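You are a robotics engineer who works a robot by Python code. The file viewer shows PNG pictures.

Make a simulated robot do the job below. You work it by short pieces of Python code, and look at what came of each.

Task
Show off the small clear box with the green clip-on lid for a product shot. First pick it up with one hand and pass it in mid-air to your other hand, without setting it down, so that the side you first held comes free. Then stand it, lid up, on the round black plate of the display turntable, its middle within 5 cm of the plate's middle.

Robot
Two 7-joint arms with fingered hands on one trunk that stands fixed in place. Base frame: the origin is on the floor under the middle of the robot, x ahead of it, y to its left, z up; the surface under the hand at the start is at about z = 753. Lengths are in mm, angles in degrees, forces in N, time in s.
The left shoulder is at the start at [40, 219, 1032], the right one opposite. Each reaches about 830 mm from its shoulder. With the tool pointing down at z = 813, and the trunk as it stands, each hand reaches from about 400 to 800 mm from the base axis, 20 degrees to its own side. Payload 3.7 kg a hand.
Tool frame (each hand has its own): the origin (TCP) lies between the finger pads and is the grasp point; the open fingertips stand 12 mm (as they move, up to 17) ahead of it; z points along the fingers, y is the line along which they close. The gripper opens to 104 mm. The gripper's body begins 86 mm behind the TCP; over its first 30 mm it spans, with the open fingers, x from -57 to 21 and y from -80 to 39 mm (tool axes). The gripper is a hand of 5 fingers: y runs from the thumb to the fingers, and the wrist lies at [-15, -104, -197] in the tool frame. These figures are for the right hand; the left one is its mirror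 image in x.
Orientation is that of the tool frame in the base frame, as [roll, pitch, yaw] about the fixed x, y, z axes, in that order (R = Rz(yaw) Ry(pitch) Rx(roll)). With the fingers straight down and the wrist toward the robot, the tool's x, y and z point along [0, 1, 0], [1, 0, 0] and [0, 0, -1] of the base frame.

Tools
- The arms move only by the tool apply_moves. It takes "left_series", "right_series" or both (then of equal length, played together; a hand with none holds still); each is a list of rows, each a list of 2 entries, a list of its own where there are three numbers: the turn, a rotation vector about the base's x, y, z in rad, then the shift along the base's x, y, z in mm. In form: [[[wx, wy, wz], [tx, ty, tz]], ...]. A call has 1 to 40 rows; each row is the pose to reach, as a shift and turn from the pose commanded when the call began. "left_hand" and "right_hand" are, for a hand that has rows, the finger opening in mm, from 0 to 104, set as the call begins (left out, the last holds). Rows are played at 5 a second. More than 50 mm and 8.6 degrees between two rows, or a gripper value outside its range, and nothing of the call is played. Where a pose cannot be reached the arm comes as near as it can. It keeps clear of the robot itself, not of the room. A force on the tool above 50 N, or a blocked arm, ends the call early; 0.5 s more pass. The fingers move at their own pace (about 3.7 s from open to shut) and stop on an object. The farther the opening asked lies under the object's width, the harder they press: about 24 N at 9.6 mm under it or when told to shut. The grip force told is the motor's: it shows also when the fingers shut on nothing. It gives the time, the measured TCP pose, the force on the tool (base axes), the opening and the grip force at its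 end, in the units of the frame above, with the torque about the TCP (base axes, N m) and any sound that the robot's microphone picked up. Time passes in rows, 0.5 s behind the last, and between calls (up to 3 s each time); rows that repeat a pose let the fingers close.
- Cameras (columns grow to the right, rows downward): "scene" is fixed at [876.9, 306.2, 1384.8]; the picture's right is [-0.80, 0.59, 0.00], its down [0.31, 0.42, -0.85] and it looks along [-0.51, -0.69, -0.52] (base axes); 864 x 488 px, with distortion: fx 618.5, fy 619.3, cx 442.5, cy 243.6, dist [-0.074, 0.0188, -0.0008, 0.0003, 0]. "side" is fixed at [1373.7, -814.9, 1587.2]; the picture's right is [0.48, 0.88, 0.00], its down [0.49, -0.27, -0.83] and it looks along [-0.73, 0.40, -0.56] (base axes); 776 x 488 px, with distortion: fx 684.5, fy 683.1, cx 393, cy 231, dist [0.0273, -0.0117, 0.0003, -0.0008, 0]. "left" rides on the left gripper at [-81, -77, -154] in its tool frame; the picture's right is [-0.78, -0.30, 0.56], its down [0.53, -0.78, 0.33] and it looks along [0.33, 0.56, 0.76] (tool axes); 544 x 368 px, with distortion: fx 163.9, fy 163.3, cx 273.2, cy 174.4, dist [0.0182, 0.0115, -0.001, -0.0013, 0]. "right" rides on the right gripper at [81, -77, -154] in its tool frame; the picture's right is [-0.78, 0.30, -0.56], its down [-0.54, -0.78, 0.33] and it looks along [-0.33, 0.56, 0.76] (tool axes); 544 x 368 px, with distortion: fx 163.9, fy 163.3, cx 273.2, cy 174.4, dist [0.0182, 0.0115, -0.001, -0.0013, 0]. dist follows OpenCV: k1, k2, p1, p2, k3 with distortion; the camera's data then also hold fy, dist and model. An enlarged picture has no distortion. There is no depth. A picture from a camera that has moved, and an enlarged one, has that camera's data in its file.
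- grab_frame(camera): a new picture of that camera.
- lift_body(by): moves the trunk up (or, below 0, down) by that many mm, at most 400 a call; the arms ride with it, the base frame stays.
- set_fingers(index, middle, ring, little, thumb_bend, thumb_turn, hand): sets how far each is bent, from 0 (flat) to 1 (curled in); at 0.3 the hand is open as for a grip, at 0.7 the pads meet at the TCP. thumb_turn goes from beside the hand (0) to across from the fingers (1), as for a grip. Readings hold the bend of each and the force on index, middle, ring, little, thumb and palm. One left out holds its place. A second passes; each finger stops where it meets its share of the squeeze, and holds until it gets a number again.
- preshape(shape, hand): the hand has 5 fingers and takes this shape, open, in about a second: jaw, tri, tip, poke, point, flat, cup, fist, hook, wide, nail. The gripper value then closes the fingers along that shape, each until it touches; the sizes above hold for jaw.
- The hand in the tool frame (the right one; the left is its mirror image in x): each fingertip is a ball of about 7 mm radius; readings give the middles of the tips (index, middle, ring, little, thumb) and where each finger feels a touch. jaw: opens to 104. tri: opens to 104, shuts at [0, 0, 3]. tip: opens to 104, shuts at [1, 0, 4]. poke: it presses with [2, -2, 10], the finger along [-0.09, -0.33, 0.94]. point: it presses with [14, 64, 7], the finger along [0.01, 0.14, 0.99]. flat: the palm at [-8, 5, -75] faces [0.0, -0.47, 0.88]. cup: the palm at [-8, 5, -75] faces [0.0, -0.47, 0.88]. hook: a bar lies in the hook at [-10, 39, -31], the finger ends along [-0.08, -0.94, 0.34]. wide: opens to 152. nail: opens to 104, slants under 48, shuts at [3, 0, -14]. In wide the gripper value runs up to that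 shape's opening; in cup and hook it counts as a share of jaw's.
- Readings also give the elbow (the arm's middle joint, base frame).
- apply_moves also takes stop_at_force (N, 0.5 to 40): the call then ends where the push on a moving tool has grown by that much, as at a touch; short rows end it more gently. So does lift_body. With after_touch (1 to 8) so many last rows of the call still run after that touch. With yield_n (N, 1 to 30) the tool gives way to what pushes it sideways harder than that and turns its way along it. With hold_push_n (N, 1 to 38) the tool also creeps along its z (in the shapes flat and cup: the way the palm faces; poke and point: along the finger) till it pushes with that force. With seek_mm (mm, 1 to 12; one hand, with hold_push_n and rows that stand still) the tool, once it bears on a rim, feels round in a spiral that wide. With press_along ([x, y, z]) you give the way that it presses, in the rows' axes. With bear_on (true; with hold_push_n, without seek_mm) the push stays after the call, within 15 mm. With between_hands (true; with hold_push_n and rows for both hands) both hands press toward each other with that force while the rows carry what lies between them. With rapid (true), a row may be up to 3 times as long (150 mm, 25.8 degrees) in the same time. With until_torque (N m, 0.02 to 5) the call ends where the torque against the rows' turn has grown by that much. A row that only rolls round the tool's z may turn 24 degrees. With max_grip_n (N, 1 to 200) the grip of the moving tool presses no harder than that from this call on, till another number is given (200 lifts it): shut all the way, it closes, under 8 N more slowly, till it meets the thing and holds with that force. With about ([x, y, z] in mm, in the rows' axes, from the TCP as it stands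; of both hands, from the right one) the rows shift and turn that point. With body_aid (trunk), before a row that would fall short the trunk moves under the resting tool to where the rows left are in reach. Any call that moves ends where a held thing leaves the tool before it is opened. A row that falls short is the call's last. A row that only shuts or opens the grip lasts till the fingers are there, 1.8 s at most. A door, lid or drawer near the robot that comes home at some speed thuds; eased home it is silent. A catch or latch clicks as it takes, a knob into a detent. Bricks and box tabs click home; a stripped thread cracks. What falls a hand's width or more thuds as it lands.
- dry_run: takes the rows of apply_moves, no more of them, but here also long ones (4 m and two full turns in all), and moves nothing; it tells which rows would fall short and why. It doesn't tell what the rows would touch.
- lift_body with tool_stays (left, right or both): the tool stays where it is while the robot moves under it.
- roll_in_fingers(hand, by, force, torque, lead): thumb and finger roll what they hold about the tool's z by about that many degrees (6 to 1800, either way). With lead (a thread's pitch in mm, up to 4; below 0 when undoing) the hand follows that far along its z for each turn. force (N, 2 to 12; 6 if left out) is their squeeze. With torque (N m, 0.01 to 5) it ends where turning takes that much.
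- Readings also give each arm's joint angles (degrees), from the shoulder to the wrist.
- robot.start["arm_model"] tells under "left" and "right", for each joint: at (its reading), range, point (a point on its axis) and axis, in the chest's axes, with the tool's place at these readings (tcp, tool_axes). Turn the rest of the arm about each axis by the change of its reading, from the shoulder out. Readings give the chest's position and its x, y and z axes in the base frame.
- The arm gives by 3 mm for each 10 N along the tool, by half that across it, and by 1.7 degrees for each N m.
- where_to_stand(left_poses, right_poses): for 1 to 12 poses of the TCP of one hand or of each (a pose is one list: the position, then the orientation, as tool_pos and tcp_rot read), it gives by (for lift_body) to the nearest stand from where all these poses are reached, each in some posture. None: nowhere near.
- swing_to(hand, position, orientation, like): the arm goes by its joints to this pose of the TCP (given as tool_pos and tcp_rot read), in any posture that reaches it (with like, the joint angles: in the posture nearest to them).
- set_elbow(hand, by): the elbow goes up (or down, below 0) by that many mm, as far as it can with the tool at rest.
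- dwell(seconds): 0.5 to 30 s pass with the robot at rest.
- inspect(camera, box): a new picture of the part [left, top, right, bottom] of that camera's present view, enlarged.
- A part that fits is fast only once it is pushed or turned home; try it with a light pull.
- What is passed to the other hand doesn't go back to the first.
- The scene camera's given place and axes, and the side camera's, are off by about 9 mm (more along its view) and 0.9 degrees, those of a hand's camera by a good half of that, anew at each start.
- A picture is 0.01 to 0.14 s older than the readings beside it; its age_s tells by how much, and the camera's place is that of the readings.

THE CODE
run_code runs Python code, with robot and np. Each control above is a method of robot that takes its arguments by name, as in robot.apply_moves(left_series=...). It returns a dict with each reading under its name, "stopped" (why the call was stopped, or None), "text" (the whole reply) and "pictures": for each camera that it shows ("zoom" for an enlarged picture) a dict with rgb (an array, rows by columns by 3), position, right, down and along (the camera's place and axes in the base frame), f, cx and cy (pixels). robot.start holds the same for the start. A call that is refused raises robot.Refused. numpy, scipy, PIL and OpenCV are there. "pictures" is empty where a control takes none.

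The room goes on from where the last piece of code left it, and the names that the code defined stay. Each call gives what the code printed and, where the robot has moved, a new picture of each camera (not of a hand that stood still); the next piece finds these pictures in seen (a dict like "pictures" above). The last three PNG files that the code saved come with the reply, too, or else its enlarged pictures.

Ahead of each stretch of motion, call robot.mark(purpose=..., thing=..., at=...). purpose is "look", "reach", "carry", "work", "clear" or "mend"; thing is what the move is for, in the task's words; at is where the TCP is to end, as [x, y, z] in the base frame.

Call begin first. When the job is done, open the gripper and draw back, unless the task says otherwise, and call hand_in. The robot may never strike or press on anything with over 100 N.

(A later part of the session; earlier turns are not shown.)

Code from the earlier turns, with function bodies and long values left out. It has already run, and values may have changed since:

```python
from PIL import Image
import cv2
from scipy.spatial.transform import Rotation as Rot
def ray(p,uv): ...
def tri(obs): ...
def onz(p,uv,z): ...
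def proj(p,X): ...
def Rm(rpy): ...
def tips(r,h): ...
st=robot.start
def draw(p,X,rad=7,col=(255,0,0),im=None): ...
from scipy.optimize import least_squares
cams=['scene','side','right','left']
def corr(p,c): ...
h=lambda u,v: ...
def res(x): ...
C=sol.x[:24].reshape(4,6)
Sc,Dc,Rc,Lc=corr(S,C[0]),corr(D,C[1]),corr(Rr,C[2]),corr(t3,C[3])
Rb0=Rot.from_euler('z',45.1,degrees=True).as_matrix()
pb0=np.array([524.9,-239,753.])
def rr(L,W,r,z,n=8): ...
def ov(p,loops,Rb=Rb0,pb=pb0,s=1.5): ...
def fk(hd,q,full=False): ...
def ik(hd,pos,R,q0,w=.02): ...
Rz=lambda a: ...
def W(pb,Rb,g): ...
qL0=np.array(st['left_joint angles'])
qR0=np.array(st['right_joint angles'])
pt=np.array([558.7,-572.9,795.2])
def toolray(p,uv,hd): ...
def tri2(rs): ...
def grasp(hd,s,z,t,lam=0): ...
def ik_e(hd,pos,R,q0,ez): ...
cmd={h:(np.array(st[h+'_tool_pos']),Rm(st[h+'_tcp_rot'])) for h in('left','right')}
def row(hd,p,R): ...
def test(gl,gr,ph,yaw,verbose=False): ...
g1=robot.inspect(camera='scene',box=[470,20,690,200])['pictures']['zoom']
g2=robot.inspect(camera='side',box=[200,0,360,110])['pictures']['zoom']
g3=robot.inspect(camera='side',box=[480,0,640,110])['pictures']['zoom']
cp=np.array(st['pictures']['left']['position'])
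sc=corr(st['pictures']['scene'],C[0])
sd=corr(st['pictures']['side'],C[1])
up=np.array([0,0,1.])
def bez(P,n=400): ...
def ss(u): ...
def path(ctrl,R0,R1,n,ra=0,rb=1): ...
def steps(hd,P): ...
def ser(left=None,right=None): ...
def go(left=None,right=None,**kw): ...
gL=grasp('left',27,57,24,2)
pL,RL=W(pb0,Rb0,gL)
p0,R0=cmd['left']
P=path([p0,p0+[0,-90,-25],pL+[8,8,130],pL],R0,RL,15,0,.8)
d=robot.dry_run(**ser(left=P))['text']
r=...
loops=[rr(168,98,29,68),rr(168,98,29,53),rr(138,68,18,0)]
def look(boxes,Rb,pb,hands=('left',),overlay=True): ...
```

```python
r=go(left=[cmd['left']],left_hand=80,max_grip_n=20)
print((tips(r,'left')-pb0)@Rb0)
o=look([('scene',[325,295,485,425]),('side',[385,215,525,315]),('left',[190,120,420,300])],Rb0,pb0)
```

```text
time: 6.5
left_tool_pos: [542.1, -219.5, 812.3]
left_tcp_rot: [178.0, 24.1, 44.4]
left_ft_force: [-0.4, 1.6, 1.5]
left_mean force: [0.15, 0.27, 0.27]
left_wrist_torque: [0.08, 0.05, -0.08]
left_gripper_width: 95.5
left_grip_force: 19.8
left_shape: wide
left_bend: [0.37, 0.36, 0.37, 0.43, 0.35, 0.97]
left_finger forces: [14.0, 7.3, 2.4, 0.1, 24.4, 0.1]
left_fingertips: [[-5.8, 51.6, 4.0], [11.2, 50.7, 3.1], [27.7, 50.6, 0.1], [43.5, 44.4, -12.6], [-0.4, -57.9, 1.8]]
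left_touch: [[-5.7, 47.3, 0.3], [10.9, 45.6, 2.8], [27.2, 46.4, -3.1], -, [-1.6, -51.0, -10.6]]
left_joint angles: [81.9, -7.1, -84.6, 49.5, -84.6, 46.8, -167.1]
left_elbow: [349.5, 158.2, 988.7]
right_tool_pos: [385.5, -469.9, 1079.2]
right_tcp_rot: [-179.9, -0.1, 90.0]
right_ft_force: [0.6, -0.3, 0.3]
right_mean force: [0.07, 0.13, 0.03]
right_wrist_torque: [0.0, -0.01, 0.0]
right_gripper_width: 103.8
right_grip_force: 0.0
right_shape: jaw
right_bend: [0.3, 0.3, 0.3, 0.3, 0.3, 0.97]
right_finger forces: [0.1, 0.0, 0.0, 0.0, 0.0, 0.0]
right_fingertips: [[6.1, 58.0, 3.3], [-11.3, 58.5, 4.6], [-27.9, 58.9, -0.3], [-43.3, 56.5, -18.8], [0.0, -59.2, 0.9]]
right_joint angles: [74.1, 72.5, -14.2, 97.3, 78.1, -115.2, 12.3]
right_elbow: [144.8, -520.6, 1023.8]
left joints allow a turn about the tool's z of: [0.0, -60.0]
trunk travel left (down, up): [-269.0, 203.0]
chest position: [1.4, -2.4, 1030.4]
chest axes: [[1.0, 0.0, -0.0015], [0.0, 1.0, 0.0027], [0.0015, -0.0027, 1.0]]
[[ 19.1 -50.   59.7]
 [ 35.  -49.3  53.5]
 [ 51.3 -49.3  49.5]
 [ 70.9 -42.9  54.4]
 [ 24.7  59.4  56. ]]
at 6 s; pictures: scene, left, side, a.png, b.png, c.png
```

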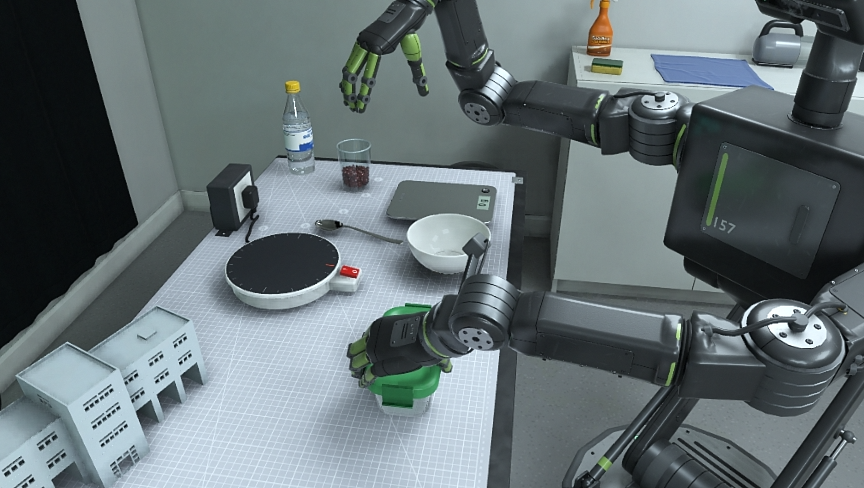

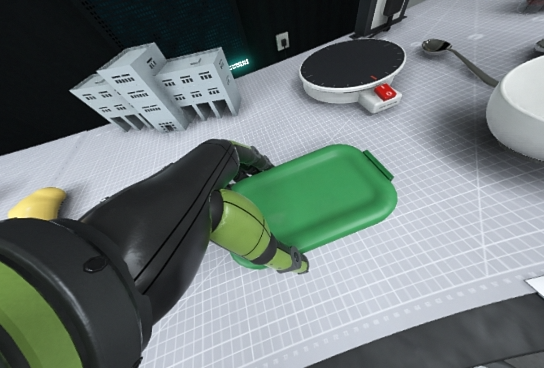

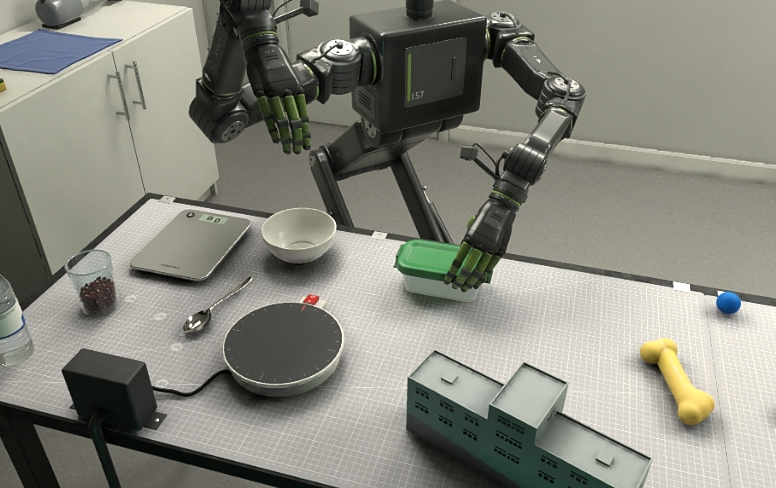

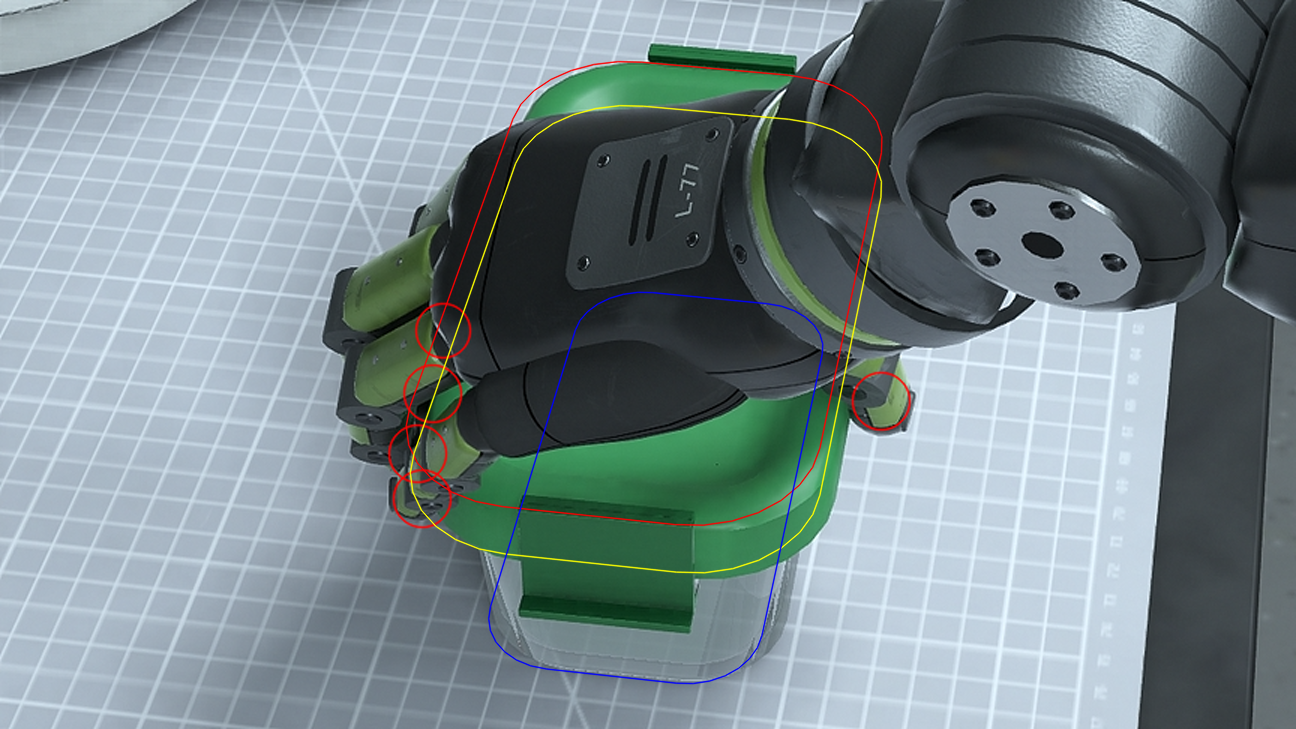

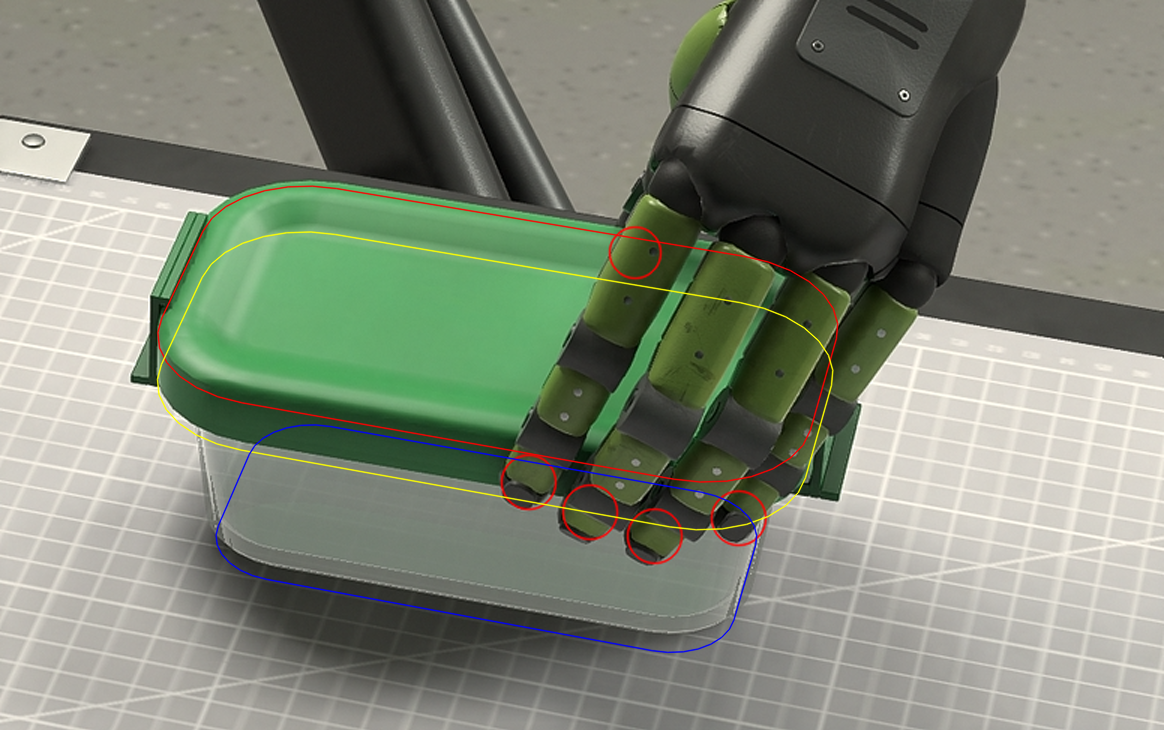

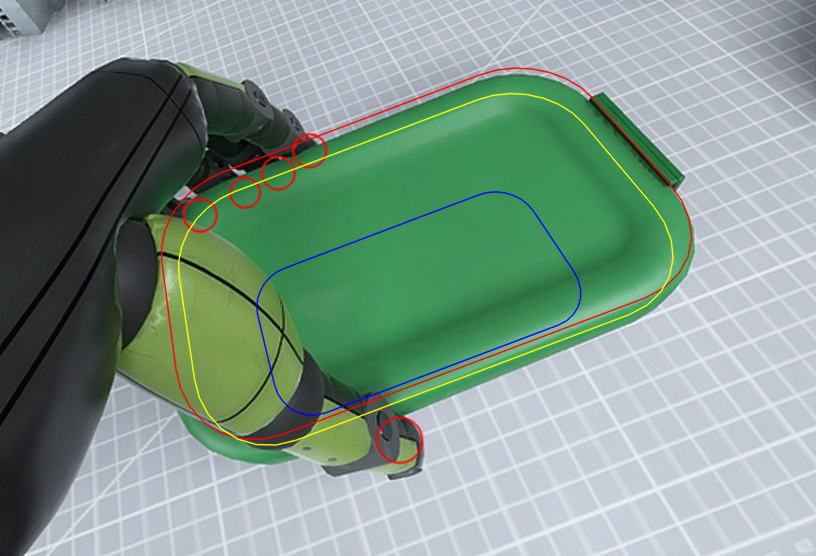

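```python
rgrip=r
def sim(hd,P,q,dz=0):
    out=[]
    for p,R in P:
        q,e=ik(hd,p-dz*up,R,q);J=fk(hd,q,1)[2]+dz*up;out.append((q,e,J[3],J[5]))
    return out
o_=sim('left',P,qL0);print('check',o_[-1])
print('glass',tri([(sc,(353,146)),(sd,(89,262))]))
gR=grasp('right',25,57,33,1)
for ph,yaw,dz in(((540,-200,850),66,0),((540,-200,930),66,0),((560,-170,930),75,0),((570,-200,900),75,0),((570,-200,930),80,0),((570,-220,960),80,0),((560,-200,870),70,100)):
    ph=np.array(ph,float);hl,HL=W(ph,Rz(yaw),gL);hr,HR=W(ph,Rz(yaw),gR);pp,RP=W(pt,Rz(62),gR)
    p0,R0=cmd['right'];pre=hr-60*HR[:,2]
    A=path([p0,pre-80*HR[:,2],pre],R0,HR,14)+path([pre,hr],HR,HR,4)
    B=path([hr,(hr+pp)/2+[0,-60,60],pp+100*up,pp],HR,RP,14,0,.85)
    s=sim('right',A+B,qR0,dz);l=sim('left',path([pL+dz*up,pL+(100+dz)*up,hl],RL,HL,10),np.array(r['left_joint angles']),dz)
    print(ph,yaw,dz,'\n L',l[-1][0],'\n R',s[17][0],s[17][2],'minz',min(a[2][2] for a in s).round(),'err',max(a[1] for a in s+l).round(1),'\n place',s[-1][0],s[-1][2],s[-1][3])
```

```text
check (array([  78.6,   -8.8,  -77.6,   47.1,  -91.4,   50.1, -168.5]), np.float64(8.683081803635871e-05), array([345.9, 151.5, 973.9]), array([532. , -75.4, 980.3]))
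glass (array([ 271.4, -818.1,  856.2]), [0.21721781702616944, 0.21721781702643794])
[ 540. -200.  850.] 66 0 
 L [  96.1    3.3  -90.4   70.4  -99.    49.1 -123.7] 
 R [ 44.5  47.1 -22.8 117.6  47.4 -85.7  73.6] [ 209.  -446.   886.1] minz 886.0 err 0.0 
 place [ 42.1  61.   -3.2  55.   75.7 -68.9   7.9] [ 159.4 -495.6  929.7] [ 396.1 -650.7 1007.6]
[ 540. -200.  930.] 66 0 
 L [ 103.2    1.7  -85.7   65.6  -91.6   56.1 -128.3] 
 R [ 59.   44.9 -23.3 113.9  53.5 -96.1  73.5] [ 247.6 -437.1  928.5] minz 927.0 err 0.0 
 place [ 42.   60.1  -1.4  55.   74.1 -69.7   7.7] [ 161.6 -493.6  926.9] [ 396.1 -650.7 1007.6]
[ 560. -170.  930.] 75 0 
 L [ 104.7    5.7  -88.1   70.3  -96.7   57.  -117. ] 
 R [ 61.6  39.8 -25.2 106.1  55.8 -92.2  63.9] [ 268.3 -415.5  928.7] minz 927.0 err 0.0 
 place [ 42.   60.2  -1.5  55.   74.2 -69.7   7.7] [ 161.5 -493.7  927.1] [ 396.1 -650.7 1007.6]
[ 570. -200.  900.] 75 0 
 L [ 101.8    0.   -89.7   63.9  -98.6   54.2 -117.4] 
 R [ 55.7  42.7 -22.4 104.   56.4 -87.1  58.7] [ 248.2 -428.1  912.4] minz 912.0 err 0.0 
 place [ 42.   60.2  -1.6  55.   74.3 -69.6   7.7] [ 161.4 -493.8  927.2] [ 396.1 -650.7 1007.6]
[ 570. -200.  930.] 80 0 
 L [ 105.6   -0.8  -89.5   64.1  -99.4   58.  -111. ] 
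 R [ 61.   41.3 -21.7  99.   61.2 -89.6  52.4] [ 262.6 -422.4  929.7] minz 926.0 err 0.0 
 place [ 42.   59.9  -0.9  55.   73.6 -70.    7.6] [ 162.3 -493.   926.1] [ 396.1 -650.7 1007.6]
[ 570. -220.  960.] 80 0 
 L [ 108.3   -5.8  -87.8   56.4  -96.1   60.2 -114.5] 
 R [ 65.9  42.6 -21.5  95.3  64.1 -92.   50.2] [ 266.1 -428.   950.8] minz 928.0 err 0.0 
 place [ 42.   60.3  -1.8  55.   74.5 -69.5   7.7] [ 161.1 -494.1  927.6] [ 396.1 -650.7 1007.6]
[ 560. -200.  870.] 70 100 
 L [  88.9    1.6  -95.1   67.1 -107.8   43.  -117.9] 
 R [ 28.7  26.   -4.6 110.6  34.  -85.4  48.3] [ 195.4 -356.6  890.3] minz 890.0 err 0.0 
 place [ 36.   46.8  18.1  48.5  59.7 -68.4  -5.6] [ 181.  -454.4  970.6] [ 396.  -650.7 1007.6]
at 6 s; pictures: none, as the robot has not moved
```

```python
def balls(hd,p,R):
    caps=[((6,62,2),(13,50,-40),9),((13,50,-40),(13,32,-80),11),((0,-62,2),(11,-34,-55),10),((11,-34,-55),(8,-25,-100),16),((-10,15,-90),(-15,-50,-130),33),((-15,-55,-135),(-15,-104,-197),48),((85.4,-85.4,-171.7),(85.4,-85.4,-171.7),23),((20,-80,-165),(85,-85,-171),8)]
    X=[];rad=[]
    for a,b,r_ in caps:
        for u in np.linspace(0,1,6): X.append(np.array(a)*(1-u)+np.array(b)*u);rad.append(r_)
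    X=np.array(X)*([-1,1,1] if hd=='left' else [1,1,1]);return p+X@R.T,np.array(rad)
def clear(a,b):
    X,ra=balls('left',*a);Y,rb=balls('right',*b)
    return (np.linalg.norm(X[:,None]-Y[None],axis=2)-ra[:,None]-rb[None]).min()
ph=np.array([555,-210,930.]);yaw=68
hl,HL=W(ph,Rz(yaw),gL);hr,HR=W(ph,Rz(yaw+1),gR);pre=hr-55*HR[:,2]
n=15
PL=path([pL,pL+110*up,hl],RL,HL,n,.15,1)
p0,R0=cmd['right'];PR=path([p0,pre-50*HR[:,2]+[-10,-30,0],pre],R0,HR,n,0,.95)
print(steps('left',PL),steps('right',PR),[round(clear(a,b)) for a,b in zip(PL,PR)],clear((hl,HL),(hr,HR)))
d=robot.dry_run(**ser(PL,PR))['text'];print(d)
if d.startswith('every row'):
    robot.mark(purpose='reach',thing='small clear box with the green clip-on lid',at=[float(v) for v in pre])
    robot.preshape(shape='wide',hand='right')
    robot.mark(purpose='carry',thing='small clear box with the green clip-on lid',at=[float(v) for v in hl])
    r=go(PL,PR,right_hand=126)
```

```text
(np.float64(18.361180878332785), np.float64(2.6875575758946484)) (np.float64(26.414164331175034), np.float64(4.0608931800723385)) [280, 271, 259, 243, 225, 208, 181, 156, 135, 113, 93, 77, 67, 62, 60] 20.501337951104937
every row is in reach
left fingertips at the last pose, as now bent (base frame): [[608.0, -210.0, 990.0], [614.0, -196.0, 983.0], [620.0, -181.0, 978.0], [621.0, -160.0, 984.0], [509.0, -164.0, 984.0]]
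right fingertips at the last pose, as now bent (base frame): [[591.0, -275.0, 1036.0], [587.0, -288.0, 1026.0], [581.0, -303.0, 1020.0], [571.0, -324.0, 1028.0], [480.0, -238.0, 1032.0]]
time: 11.6
left_tool_pos: [561.8, -184.8, 987.5]
left_tcp_rot: [177.7, 23.9, 67.1]
left_ft_force: [0.0, -1.1, -0.9]
left_wrist_torque: [0.0, 0.02, -0.03]
left_gripper_width: 94.3
left_grip_force: 20.5
left_shape: wide
left_bend: [0.37, 0.37, 0.37, 0.44, 0.3, 0.98]
left_finger forces: [11.0, 5.9, 2.8, 0.0, 19.5, 0.0]
left_fingertips: [[-6.4, 50.0, 3.5], [11.2, 50.7, 3.1], [26.5, 50.8, 0.4], [43.0, 43.0, -12.9], [0.8, -57.5, 1.6]]
left_touch: [[-5.7, 46.0, 3.4], [10.6, 45.9, 3.5], [26.9, 46.0, -2.1], -, [0.2, -51.6, -1.1]]
left_joint angles: [103.6, -0.6, -86.2, 61.8, -91.9, 55.9, -127.7]
left_elbow: [346.1, 194.0, 1109.7]
right_tool_pos: [534.4, -259.5, 1034.9]
right_tcp_rot: [178.6, -33.0, 69.8]
right_ft_force: [0.9, 0.4, 0.4]
right_wrist_torque: [-0.02, 0.04, 0.0]
right_gripper_width: 126.4
right_grip_force: 0.1
right_shape: wide
right_bend: [0.25, 0.24, 0.23, 0.16, 0.0, 1.0]
right_finger forces: [0.0, 0.0, 0.0, 0.1, 0.0, 0.0]
right_fingertips: [[6.4, 68.6, -4.0], [-11.1, 69.9, -2.3], [-27.6, 70.6, -6.1], [-42.6, 67.2, -27.5], [-0.1, -71.0, -4.5]]
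right_joint angles: [71.5, 53.8, -31.3, 105.9, 66.7, -90.6, 68.6]
right_elbow: [230.2, -470.8, 988.5]
left joints allow a turn about the tool's z of: [30.0, -50.0]
right joints allow a turn about the tool's z of: [130.0, -140.0]
trunk travel left (down, up): [-269.0, 203.0]
chest position: [2.3, -2.5, 1030.9]
chest axes: [[1.0, 0.0, -0.0022], [0.0, 1.0, 0.002], [0.0022, -0.002, 1.0]]
at 12 s; pictures: scene, right, left, side
```

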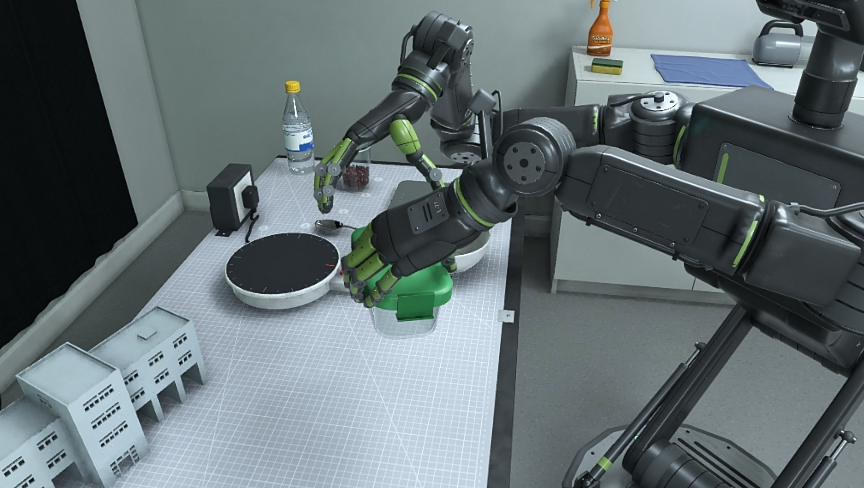

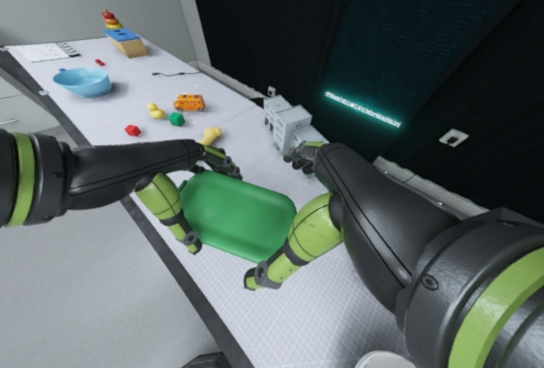

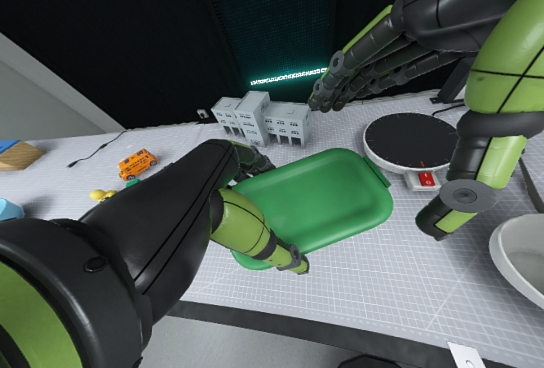

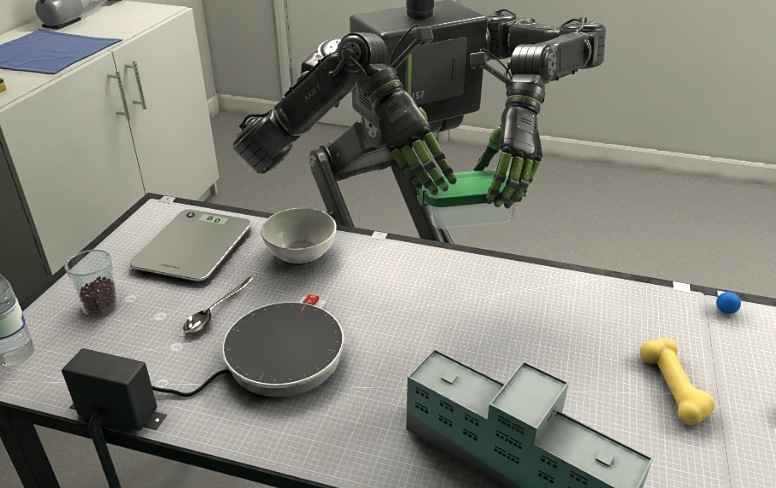

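```python
Rb=Rz(69);pb=ph+Rz(68)@[0,4,0]
o=look([('scene',[335,215,475,345]),('side',[405,150,545,240]),('left',[200,125,420,290])],Rb,pb,overlay=False)
o2=look([('right',[160,145,330,275])],Rb,pb,overlay=False);o.update(o2)
Image.fromarray(o['scene']['rgb']).save('a.png');Image.fromarray(o['side']['rgb']).save('b.png')
Image.fromarray(np.vstack([cv2.resize(o[k]['rgb'],None,fx=2,fy=2,interpolation=cv2.INTER_CUBIC) for k in('left','right')])).save('c.png')
print(o['left']['rgb'].shape)
```

```text
(371, 544, 3)
at 12 s; pictures: a.png, b.png, c.png
```

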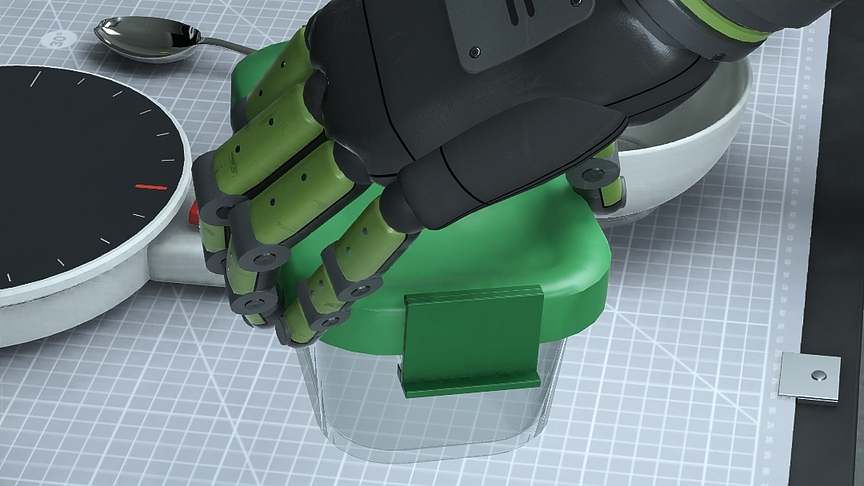

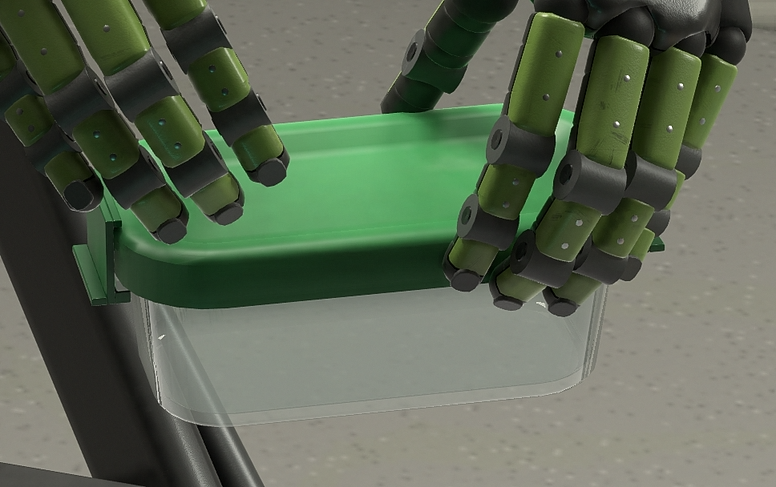

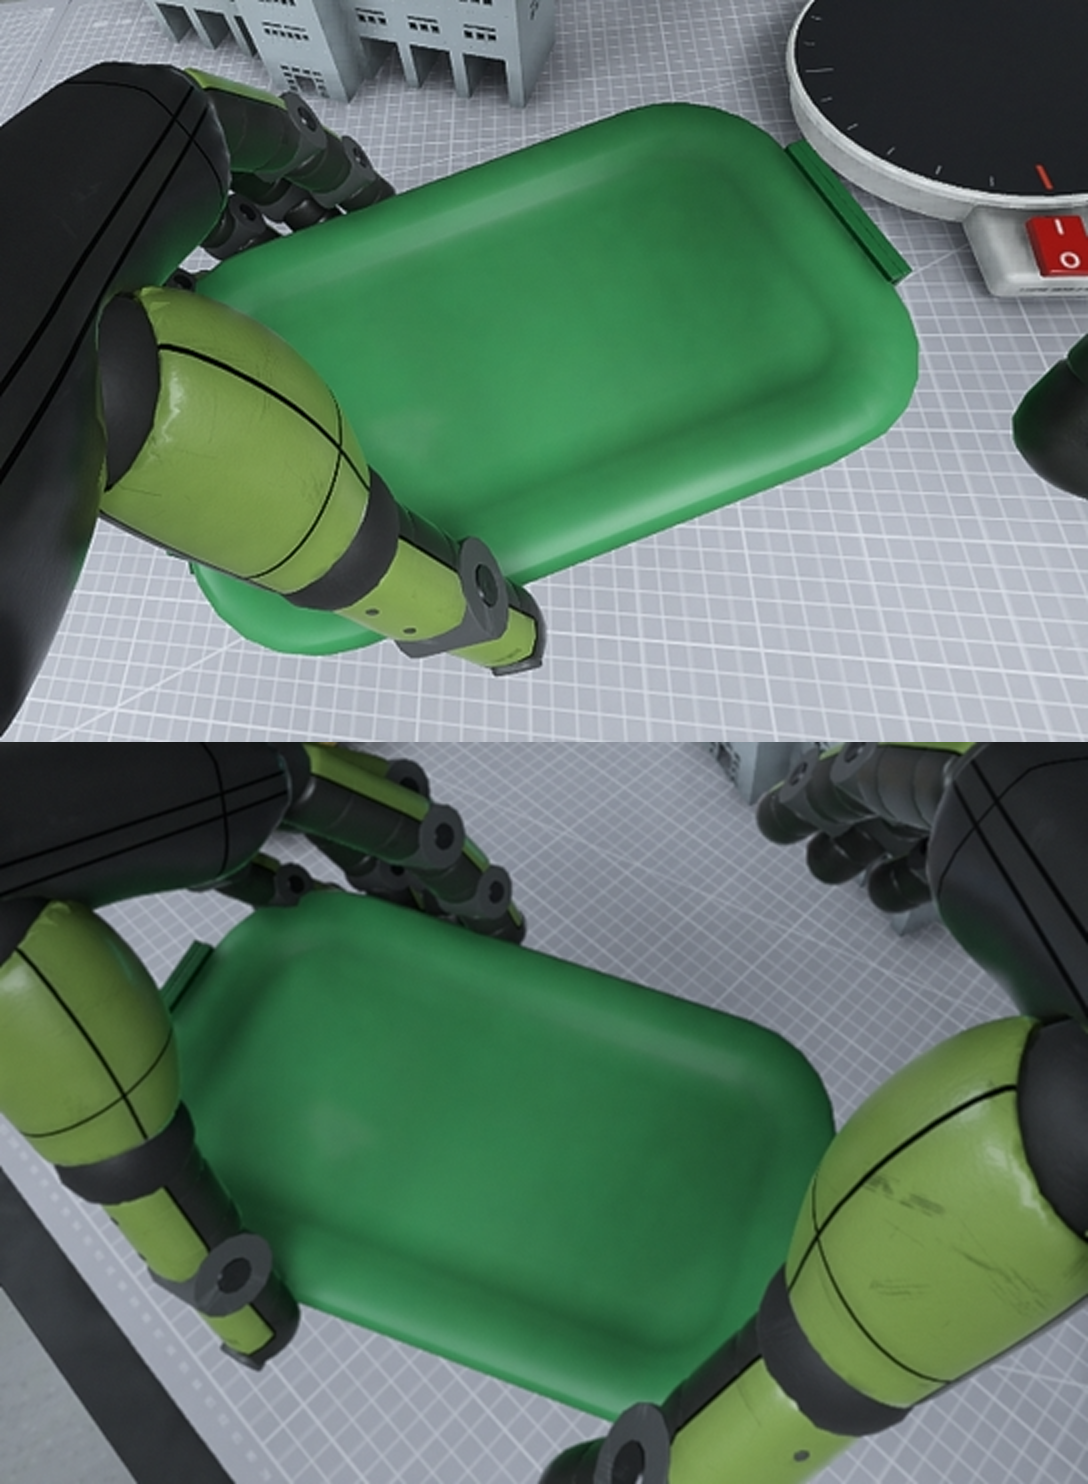

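```python
tb=(tri([(Sc,(339,399)),(Dc,(605,318))])[0]-pb0)@Rb0;print('tab',tb)
def fitpose(obs,Rb,pb):
    def f(x):
        R=Rot.from_rotvec(x[3:]).as_matrix()@Rb;out=[]
        for p,uv,Xb in obs:
            P=pb+x[:3]+R@np.array(Xb,float);out+=list((proj(p,P)[0]-uv)*((P-p['position'])@p['along'])/p['f'])
        return np.array(out)
    s=least_squares(f,np.zeros(6),x_scale='jac');print('res',s.fun)
    return Rot.from_rotvec(s.x[3:]).as_matrix()@Rb,pb+s.x[:3]
tx,tz=tb[0],tb[2]
obs=[(o['scene'],(407,304),(87.2,-19.8,71.5)),(o['scene'],(543,294),(87.2,19.8,71.5)),(o['scene'],(405,398),(tx,-19.8,tz)),(o['scene'],(540,386),(tx,19.8,tz)),
(o['side'],(92,305),(-tx,-19.8,tz)),(o['side'],(72,246),(-tx,19.8,tz+2)),(o['side'],(105,222),(-87.2,-19.8,71.5)),
(o['left'],h(803,141),(-87.2,-19.8,71.5)),(o['left'],h(911,270),(-87.2,19.8,71.5)),(o['right'],h(196,199),(87.2,-19.8,71.5))]
Rb1,pb1=fitpose(obs,Rb,pb);print(pb1,Rot.from_matrix(Rb1).as_euler('xyz',degrees=True))
print((tips(r,'left')-pb1)@Rb1)
Image.fromarray(ov(o['scene'],loops,Rb1,pb1)).save('a.png');Image.fromarray(ov(o['side'],loops,Rb1,pb1)).save('b.png');Image.fromarray(np.vstack([ov(o[k],loops,Rb1,pb1) for k in('left','right')])).save('c.png')
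```

```text
tab [ 92.7 -19.9  42.5]
res [ 0.5 -0.1  0.4 -0.2  0.6  0.3  0.2  0.4 -0.5  0.3 -0.2  0.1  0.4 -0.2
  0.4 -0.4 -0.4  0.3  0.7 -1.3]
[ 556.6 -208.5  922.4] [-5.5 -1.7 68.2]
[[ 18.5 -52.1  61.2]
 [ 34.5 -52.4  53.9]
 [ 49.5 -52.3  49.7]
 [ 70.1 -44.8  55. ]
 [ 26.   55.3  66.1]]
at 12 s; pictures: a.png, b.png, c.png
```

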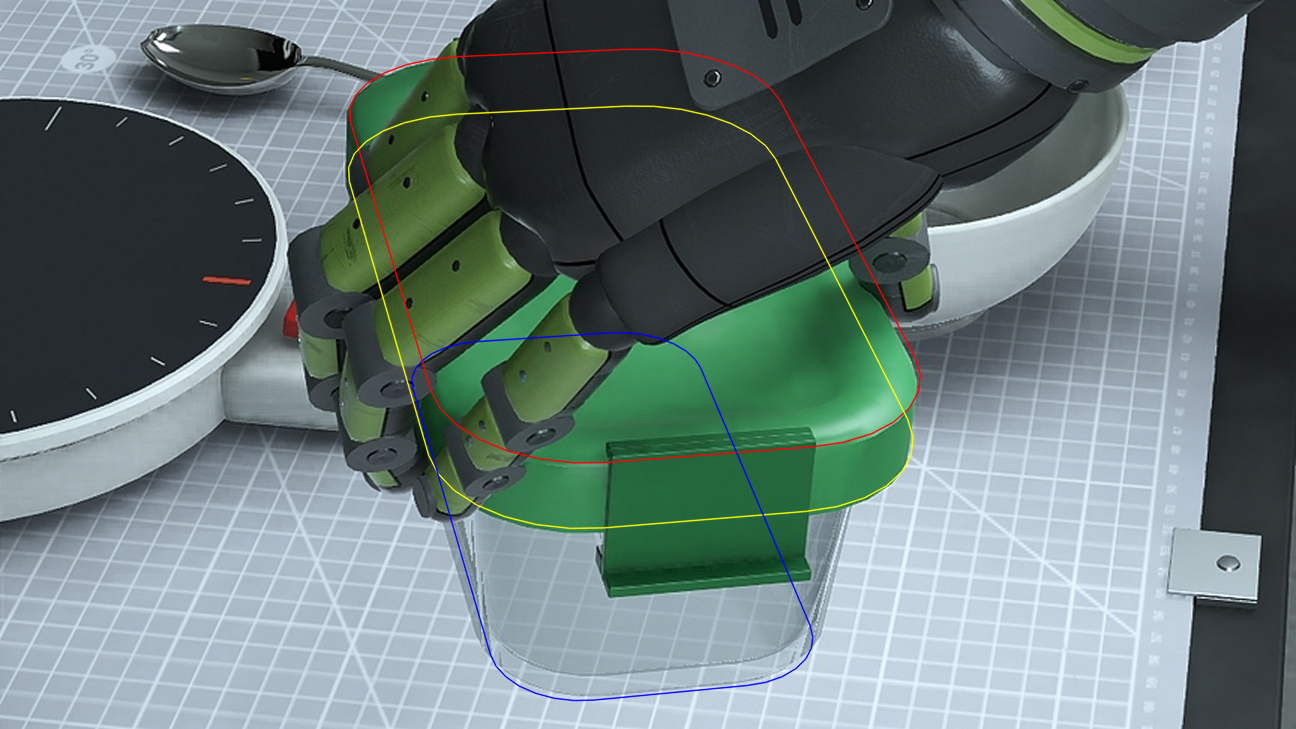

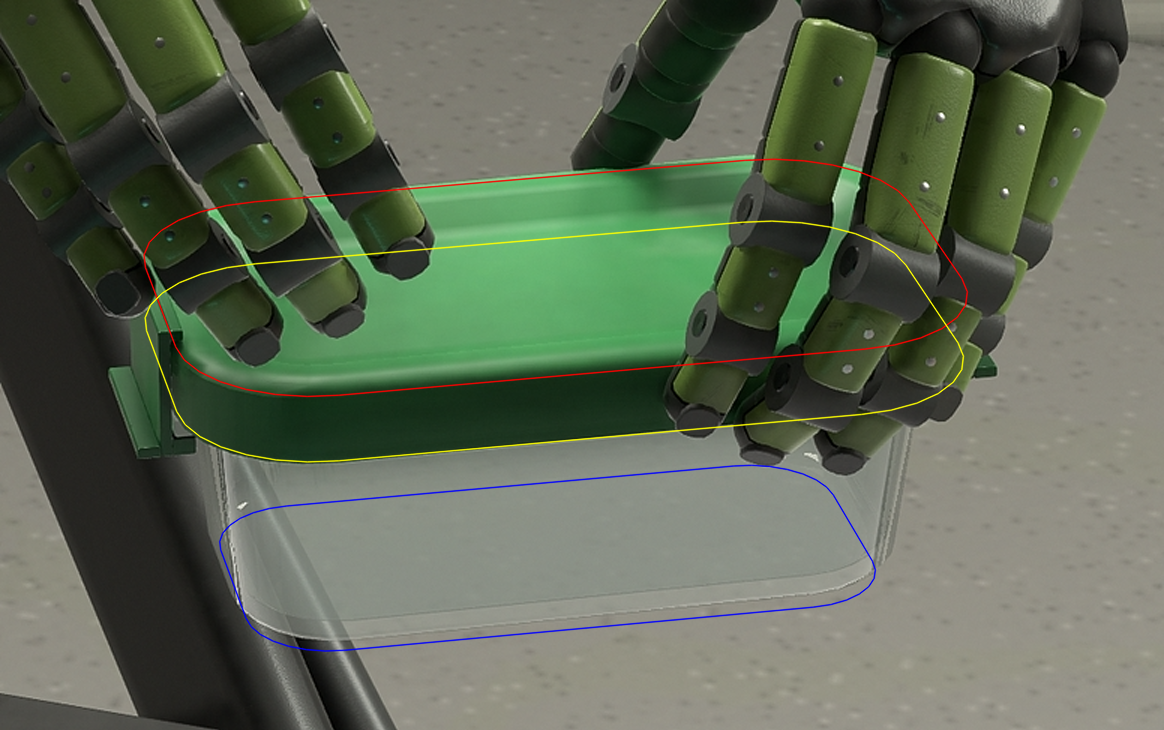

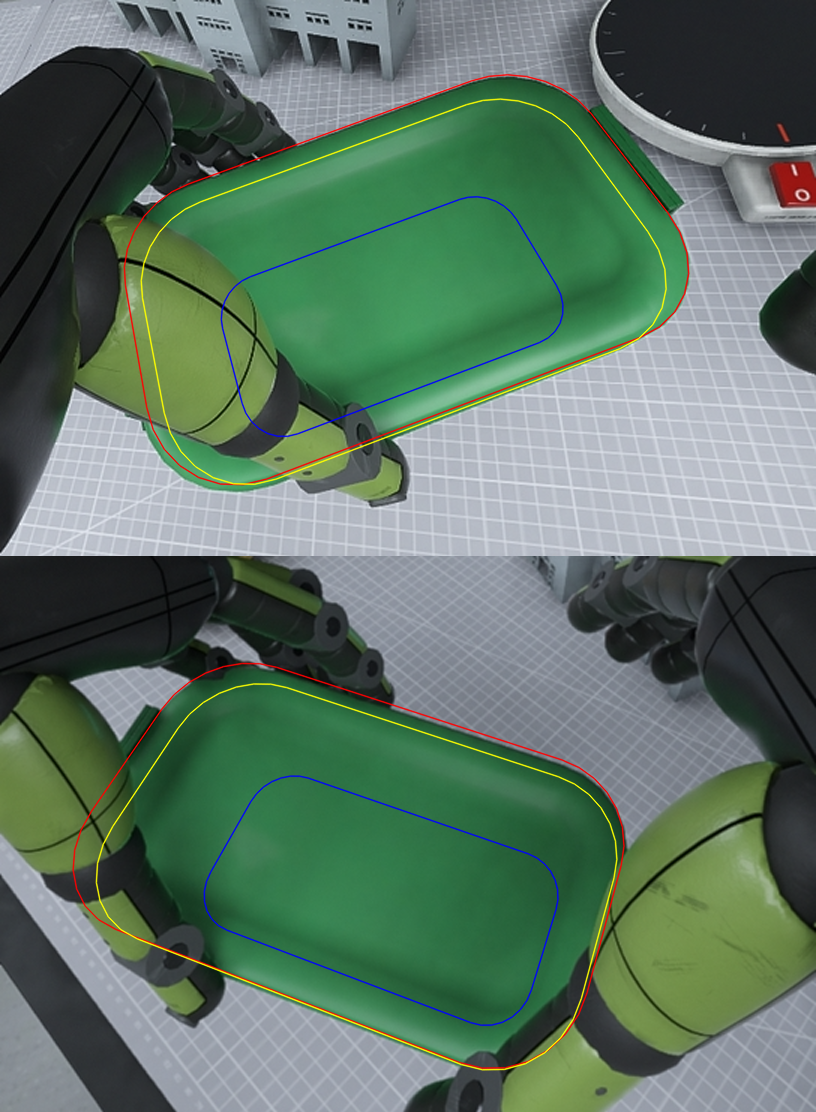

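```python
print(r['time'],{k:v.get('age_s') for k,v in r['pictures'].items()},{k:v.get('age_s') for k,v in seen.items()})
fr=[robot.grab_frame(camera='left') for _ in range(3)]
for f in fr: print(f['text'],f['taken'],f['pictures']['left']['age_s'])
def edge(im):
    im=im.astype(float);g=im[...,1]-(im[...,0]+im[...,2])/2
    e=[]
    for x in range(315,370):
        y0=int(253-(x-303)*0.385);c=im[y0-5:y0+6,x,0];gg=g[y0-5:y0+6,x]
        e.append(y0-5+np.clip(gg/np.mean(gg[:3]),0,1).sum())
    return np.mean(e)
ims=[('r',r['pictures'].get('left')),('seen',seen.get('left'))]+[('new',f['pictures']['left']) for f in fr]
for n_,p in ims:
    if p: print(n_,round(edge(p['rgb']),3))
o3=look([('scene',[425,240,475,280]),('right',[170,215,220,260]),('left',[270,235,320,280])],Rb1,pb1,overlay=False)
```

```text
11.6 {} {'scene': 0.073, 'right': 0.075, 'left': 0.071, 'side': 0.081}
taken  0.071
taken  0.071
taken  0.071
seen 240.154
new 240.149
new 240.154
new 240.161
at 12 s; pictures: a.png, b.png, c.png
```

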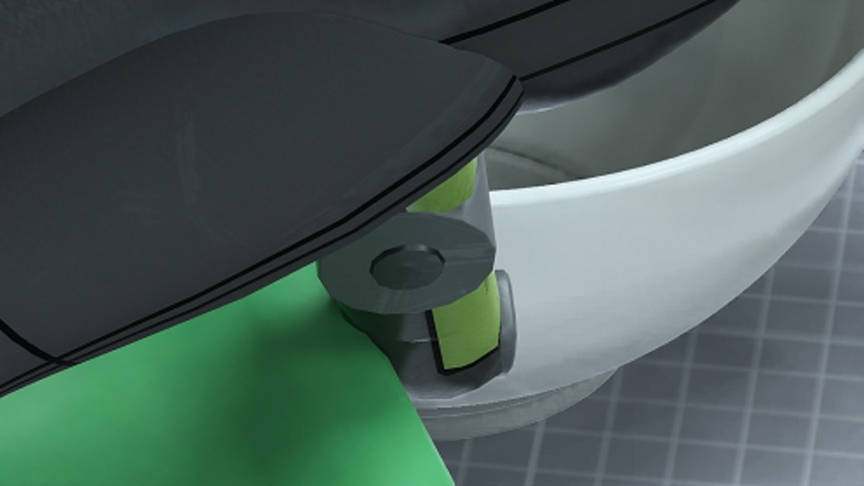

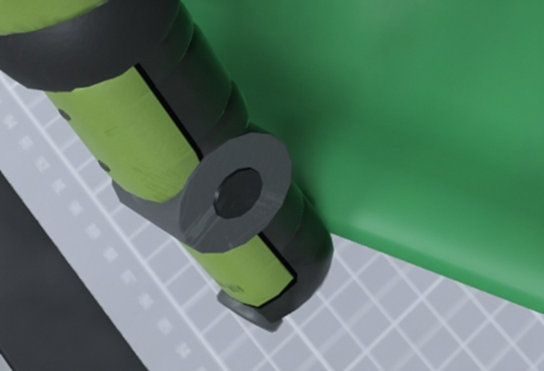

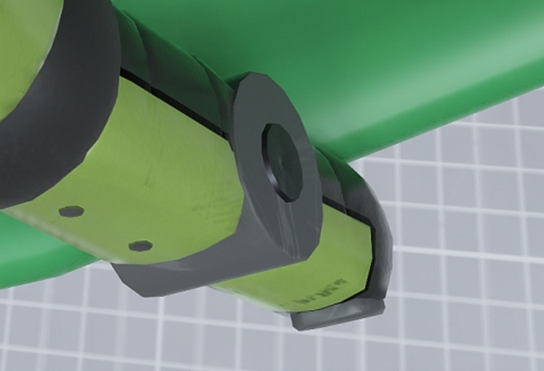

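```python
gR=grasp('right',25,58,31,2);gR=(gR[0]+[0,-1,0],gR[1])
hr,HR=W(pb1,Rb1,gR)
off=np.array(r['right_tool_pos'])-cmd['right'][0];print('off',off)
Lm=(np.array(r['left_tool_pos']),Rm(r['left_tcp_rot']))
p0,R0=cmd['right'];tgt=hr-off
PR=path([p0,tgt-30*HR[:,2],tgt],R0,HR,4,0,.7)
print(steps('right',PR),[round(clear(Lm,(a+off,b))) for a,b in PR])
T116=np.array([[6,64.5,-1],[-11,65,0],[-28,65,-3],[-43,62,-23],[0,-65.5,-1]])
for a,b in PR: print(((a+off+T116@b.T-pb1)@Rb1).tolist().__repr__()[:0],((a+off+T116@b.T-pb1)@Rb1)[[0,2,4]].ravel())
d=robot.dry_run(**ser(right=PR))['text'];print(d)
rhold=r
if d.startswith('every row') and clear(Lm,(hr,HR))>12:
    robot.mark(purpose='reach',thing='small clear box with the green clip-on lid',at=[float(v) for v in hr])
    r=go(right=PR,right_hand=117)
    tt=r['left_touch'][4]
    if not r['stopped'] and isinstance(tt,(list,tuple,np.ndarray)) and tt[2]-r['left_fingertips'][4][2]>-1.2:
        print('CLOSING NOW');r=go(right=[cmd['right']],right_hand=80,max_grip_n=14)
    print((tips(r,'right')-pb1)@Rb1)
```

```text
off [-0.2  1.5  1.8]
(np.float64(21.623201642558115), np.float64(3.3453250067617346)) [51, 35, 25, 20]
 [-43.4 -71.3 106.  -73.5 -71.3  90.1 -49.8  58.7 108.8]
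 [-35.1 -67.1  90.4 -65.3 -67.9  74.5 -40.6  62.8  85.6]
 [-25.3 -65.3  72.7 -55.5 -66.3  56.9 -30.5  64.5  65.1]
 [-20.4 -65.3  64.2 -50.5 -66.4  48.4 -25.5  64.5  56.6]
every row is in reach
right fingertips at the last pose, as now bent (base frame): [[606.0, -255.0, 994.0], [603.0, -268.0, 984.0], [599.0, -284.0, 978.0], [585.0, -304.0, 987.0], [476.0, -208.0, 974.0]]
time: 12.9
left_tool_pos: [561.7, -184.9, 987.3]
left_tcp_rot: [177.7, 24.0, 67.1]
left_ft_force: [0.2, -0.9, -0.8]
left_wrist_torque: [0.05, -0.05, 0.01]
left_gripper_width: 94.2
left_grip_force: 19.4
left_shape: wide
left_bend: [0.38, 0.37, 0.37, 0.44, 0.31, 0.98]
left_finger forces: [11.1, 5.9, 2.9, 0.0, 19.7, 0.1]
left_fingertips: [[-6.4, 50.0, 3.5], [11.2, 50.7, 3.1], [26.5, 50.8, 0.4], [43.0, 43.0, -12.9], [0.8, -57.5, 1.6]]
left_touch: [[-6.0, 46.6, 3.3], [10.9, 46.0, 4.1], [27.1, 46.5, -2.0], -, [0.3, -51.8, -1.3]]
left_joint angles: [103.7, -0.7, -86.1, 61.6, -91.8, 56.1, -127.8]
left_elbow: [345.6, 195.0, 1109.5]
right_tool_pos: [542.8, -231.7, 979.0]
right_tcp_rot: [171.1, -32.3, 72.6]
right_ft_force: [0.2, 0.5, 1.2]
right_wrist_torque: [-0.01, -0.02, -0.05]
right_gripper_width: 116.3
right_grip_force: 0.0
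right_shape: wide
right_bend: [0.27, 0.27, 0.26, 0.23, 0.14, 0.98]
right_finger forces: [0.1, 0.1, 0.0, 0.1, 0.0, 0.0]
right_fingertips: [[5.8, 65.0, -0.4], [-11.9, 64.8, -0.3], [-27.2, 66.3, -3.9], [-43.2, 63.3, -23.4], [0.4, -63.9, -1.4]]
right_joint angles: [62.9, 54.9, -35.6, 115.4, 54.9, -81.2, 75.5]
right_elbow: [217.1, -474.5, 959.1]
right joints allow a turn about the tool's z of: [120.0, -210.0]
trunk travel left (down, up): [-269.0, 203.0]
chest position: [2.3, -1.2, 1029.6]
chest axes: [[1.0, 0.0, -0.0022], [0.0, 1.0, 0.002], [0.0022, -0.002, 1.0]]
[[-20.4 -66.1  63.2]
 [-35.6 -66.2  54. ]
 [-50.5 -67.8  49.3]
 [-74.3 -64.4  57.7]
 [-25.1  62.6  56.7]]
at 13 s; pictures: scene, right, side
```

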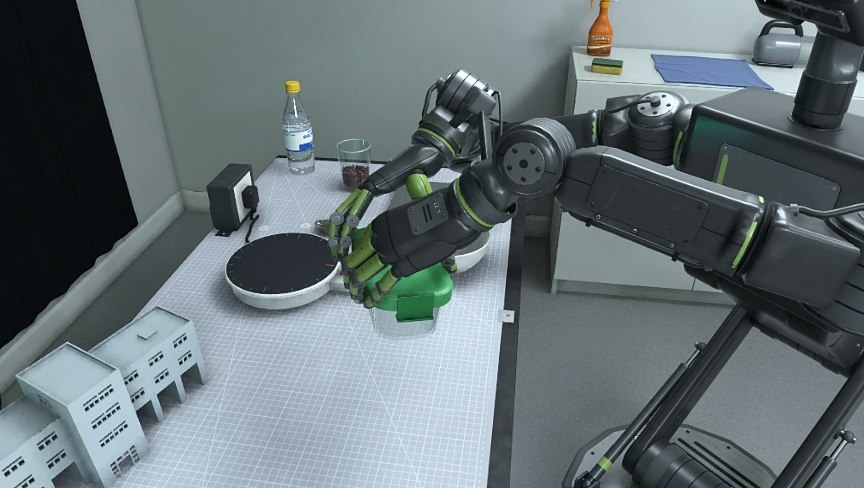

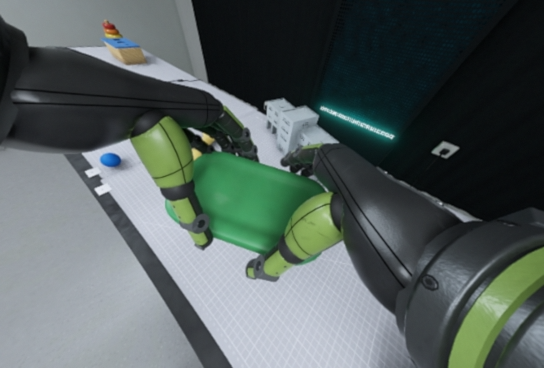

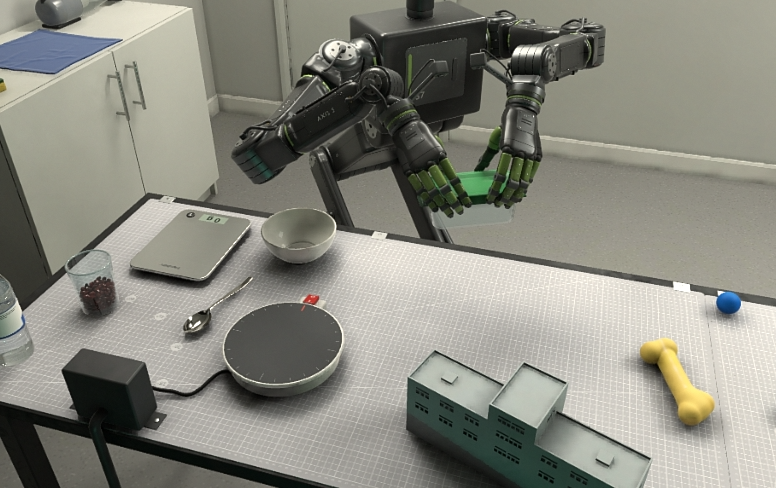

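```python
r=go(right=[cmd['right']],right_hand=80,max_grip_n=14)
print((tips(r,'right')-pb1)@Rb1)
o=look([('scene',[320,200,480,345]),('side',[405,150,545,240]),('left',[200,110,460,300])],Rb1,pb1,hands=('left','right'))
```

```text
time: 14.3
left_tool_pos: [562.1, -184.9, 987.5]
left_tcp_rot: [177.5, 24.1, 66.8]
left_ft_force: [0.7, -0.3, 0.0]
left_mean force: [0.46, 0.03, -1.04]
left_wrist_torque: [-0.02, 0.01, -0.08]
left_gripper_width: 94.0
left_grip_force: 19.9
left_shape: wide
left_bend: [0.38, 0.37, 0.37, 0.44, 0.31, 0.98]
left_finger forces: [10.7, 5.8, 2.7, 0.1, 17.7, 0.0]
left_fingertips: [[-5.8, 49.7, 2.6], [11.7, 50.8, 3.7], [27.9, 49.9, -0.2], [43.0, 43.0, -12.9], [0.8, -57.5, 1.6]]
left_touch: [[-5.8, 44.9, 2.9], [12.2, 45.9, 3.8], [26.7, 46.3, -2.3], -, [0.6, -53.1, 0.7]]
left_joint angles: [103.7, -0.7, -86.1, 61.6, -91.8, 56.0, -128.0]
left_elbow: [345.6, 195.0, 1109.5]
right_tool_pos: [542.6, -231.7, 979.4]
right_tcp_rot: [171.3, -32.2, 72.7]
right_ft_force: [-1.5, -0.1, -0.4]
right_mean force: [-0.38, 0.01, 0.23]
right_wrist_torque: [0.01, 0.0, 0.11]
right_gripper_width: 99.0
right_grip_force: 14.5
right_shape: wide
right_bend: [0.34, 0.34, 0.36, 0.39, 0.31, 0.98]
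right_finger forces: [8.2, 3.4, 3.0, 0.0, 15.2, 0.1]
right_fingertips: [[6.2, 52.9, 3.6], [-11.5, 52.8, 4.0], [-27.6, 51.4, 0.0], [-43.1, 49.3, -15.4], [0.7, -58.1, 1.5]]
right_touch: [[7.2, 47.2, -5.2], [-10.5, 48.4, 4.0], [-27.0, 47.9, -6.0], -, [-0.2, -48.9, -9.4]]
right_joint angles: [62.9, 55.0, -35.5, 115.4, 55.1, -81.1, 75.4]
right_elbow: [217.1, -474.5, 959.1]
right joints allow a turn about the tool's z of: [120.0, -210.0]
trunk travel left (down, up): [-269.0, 203.0]
chest position: [2.2, -1.2, 1029.7]
chest axes: [[1.0, 0.0, -0.0022], [0.0, 1.0, 0.0019], [0.0022, -0.0019, 1.0]]
[[-17.8 -54.   59.8]
 [-32.8 -54.2  50.4]
 [-48.7 -53.   45.5]
 [-69.9 -50.7  50.8]
 [-23.7  56.9  55.1]]
at 14 s; pictures: scene, right, side, a.png, b.png, c.png
```

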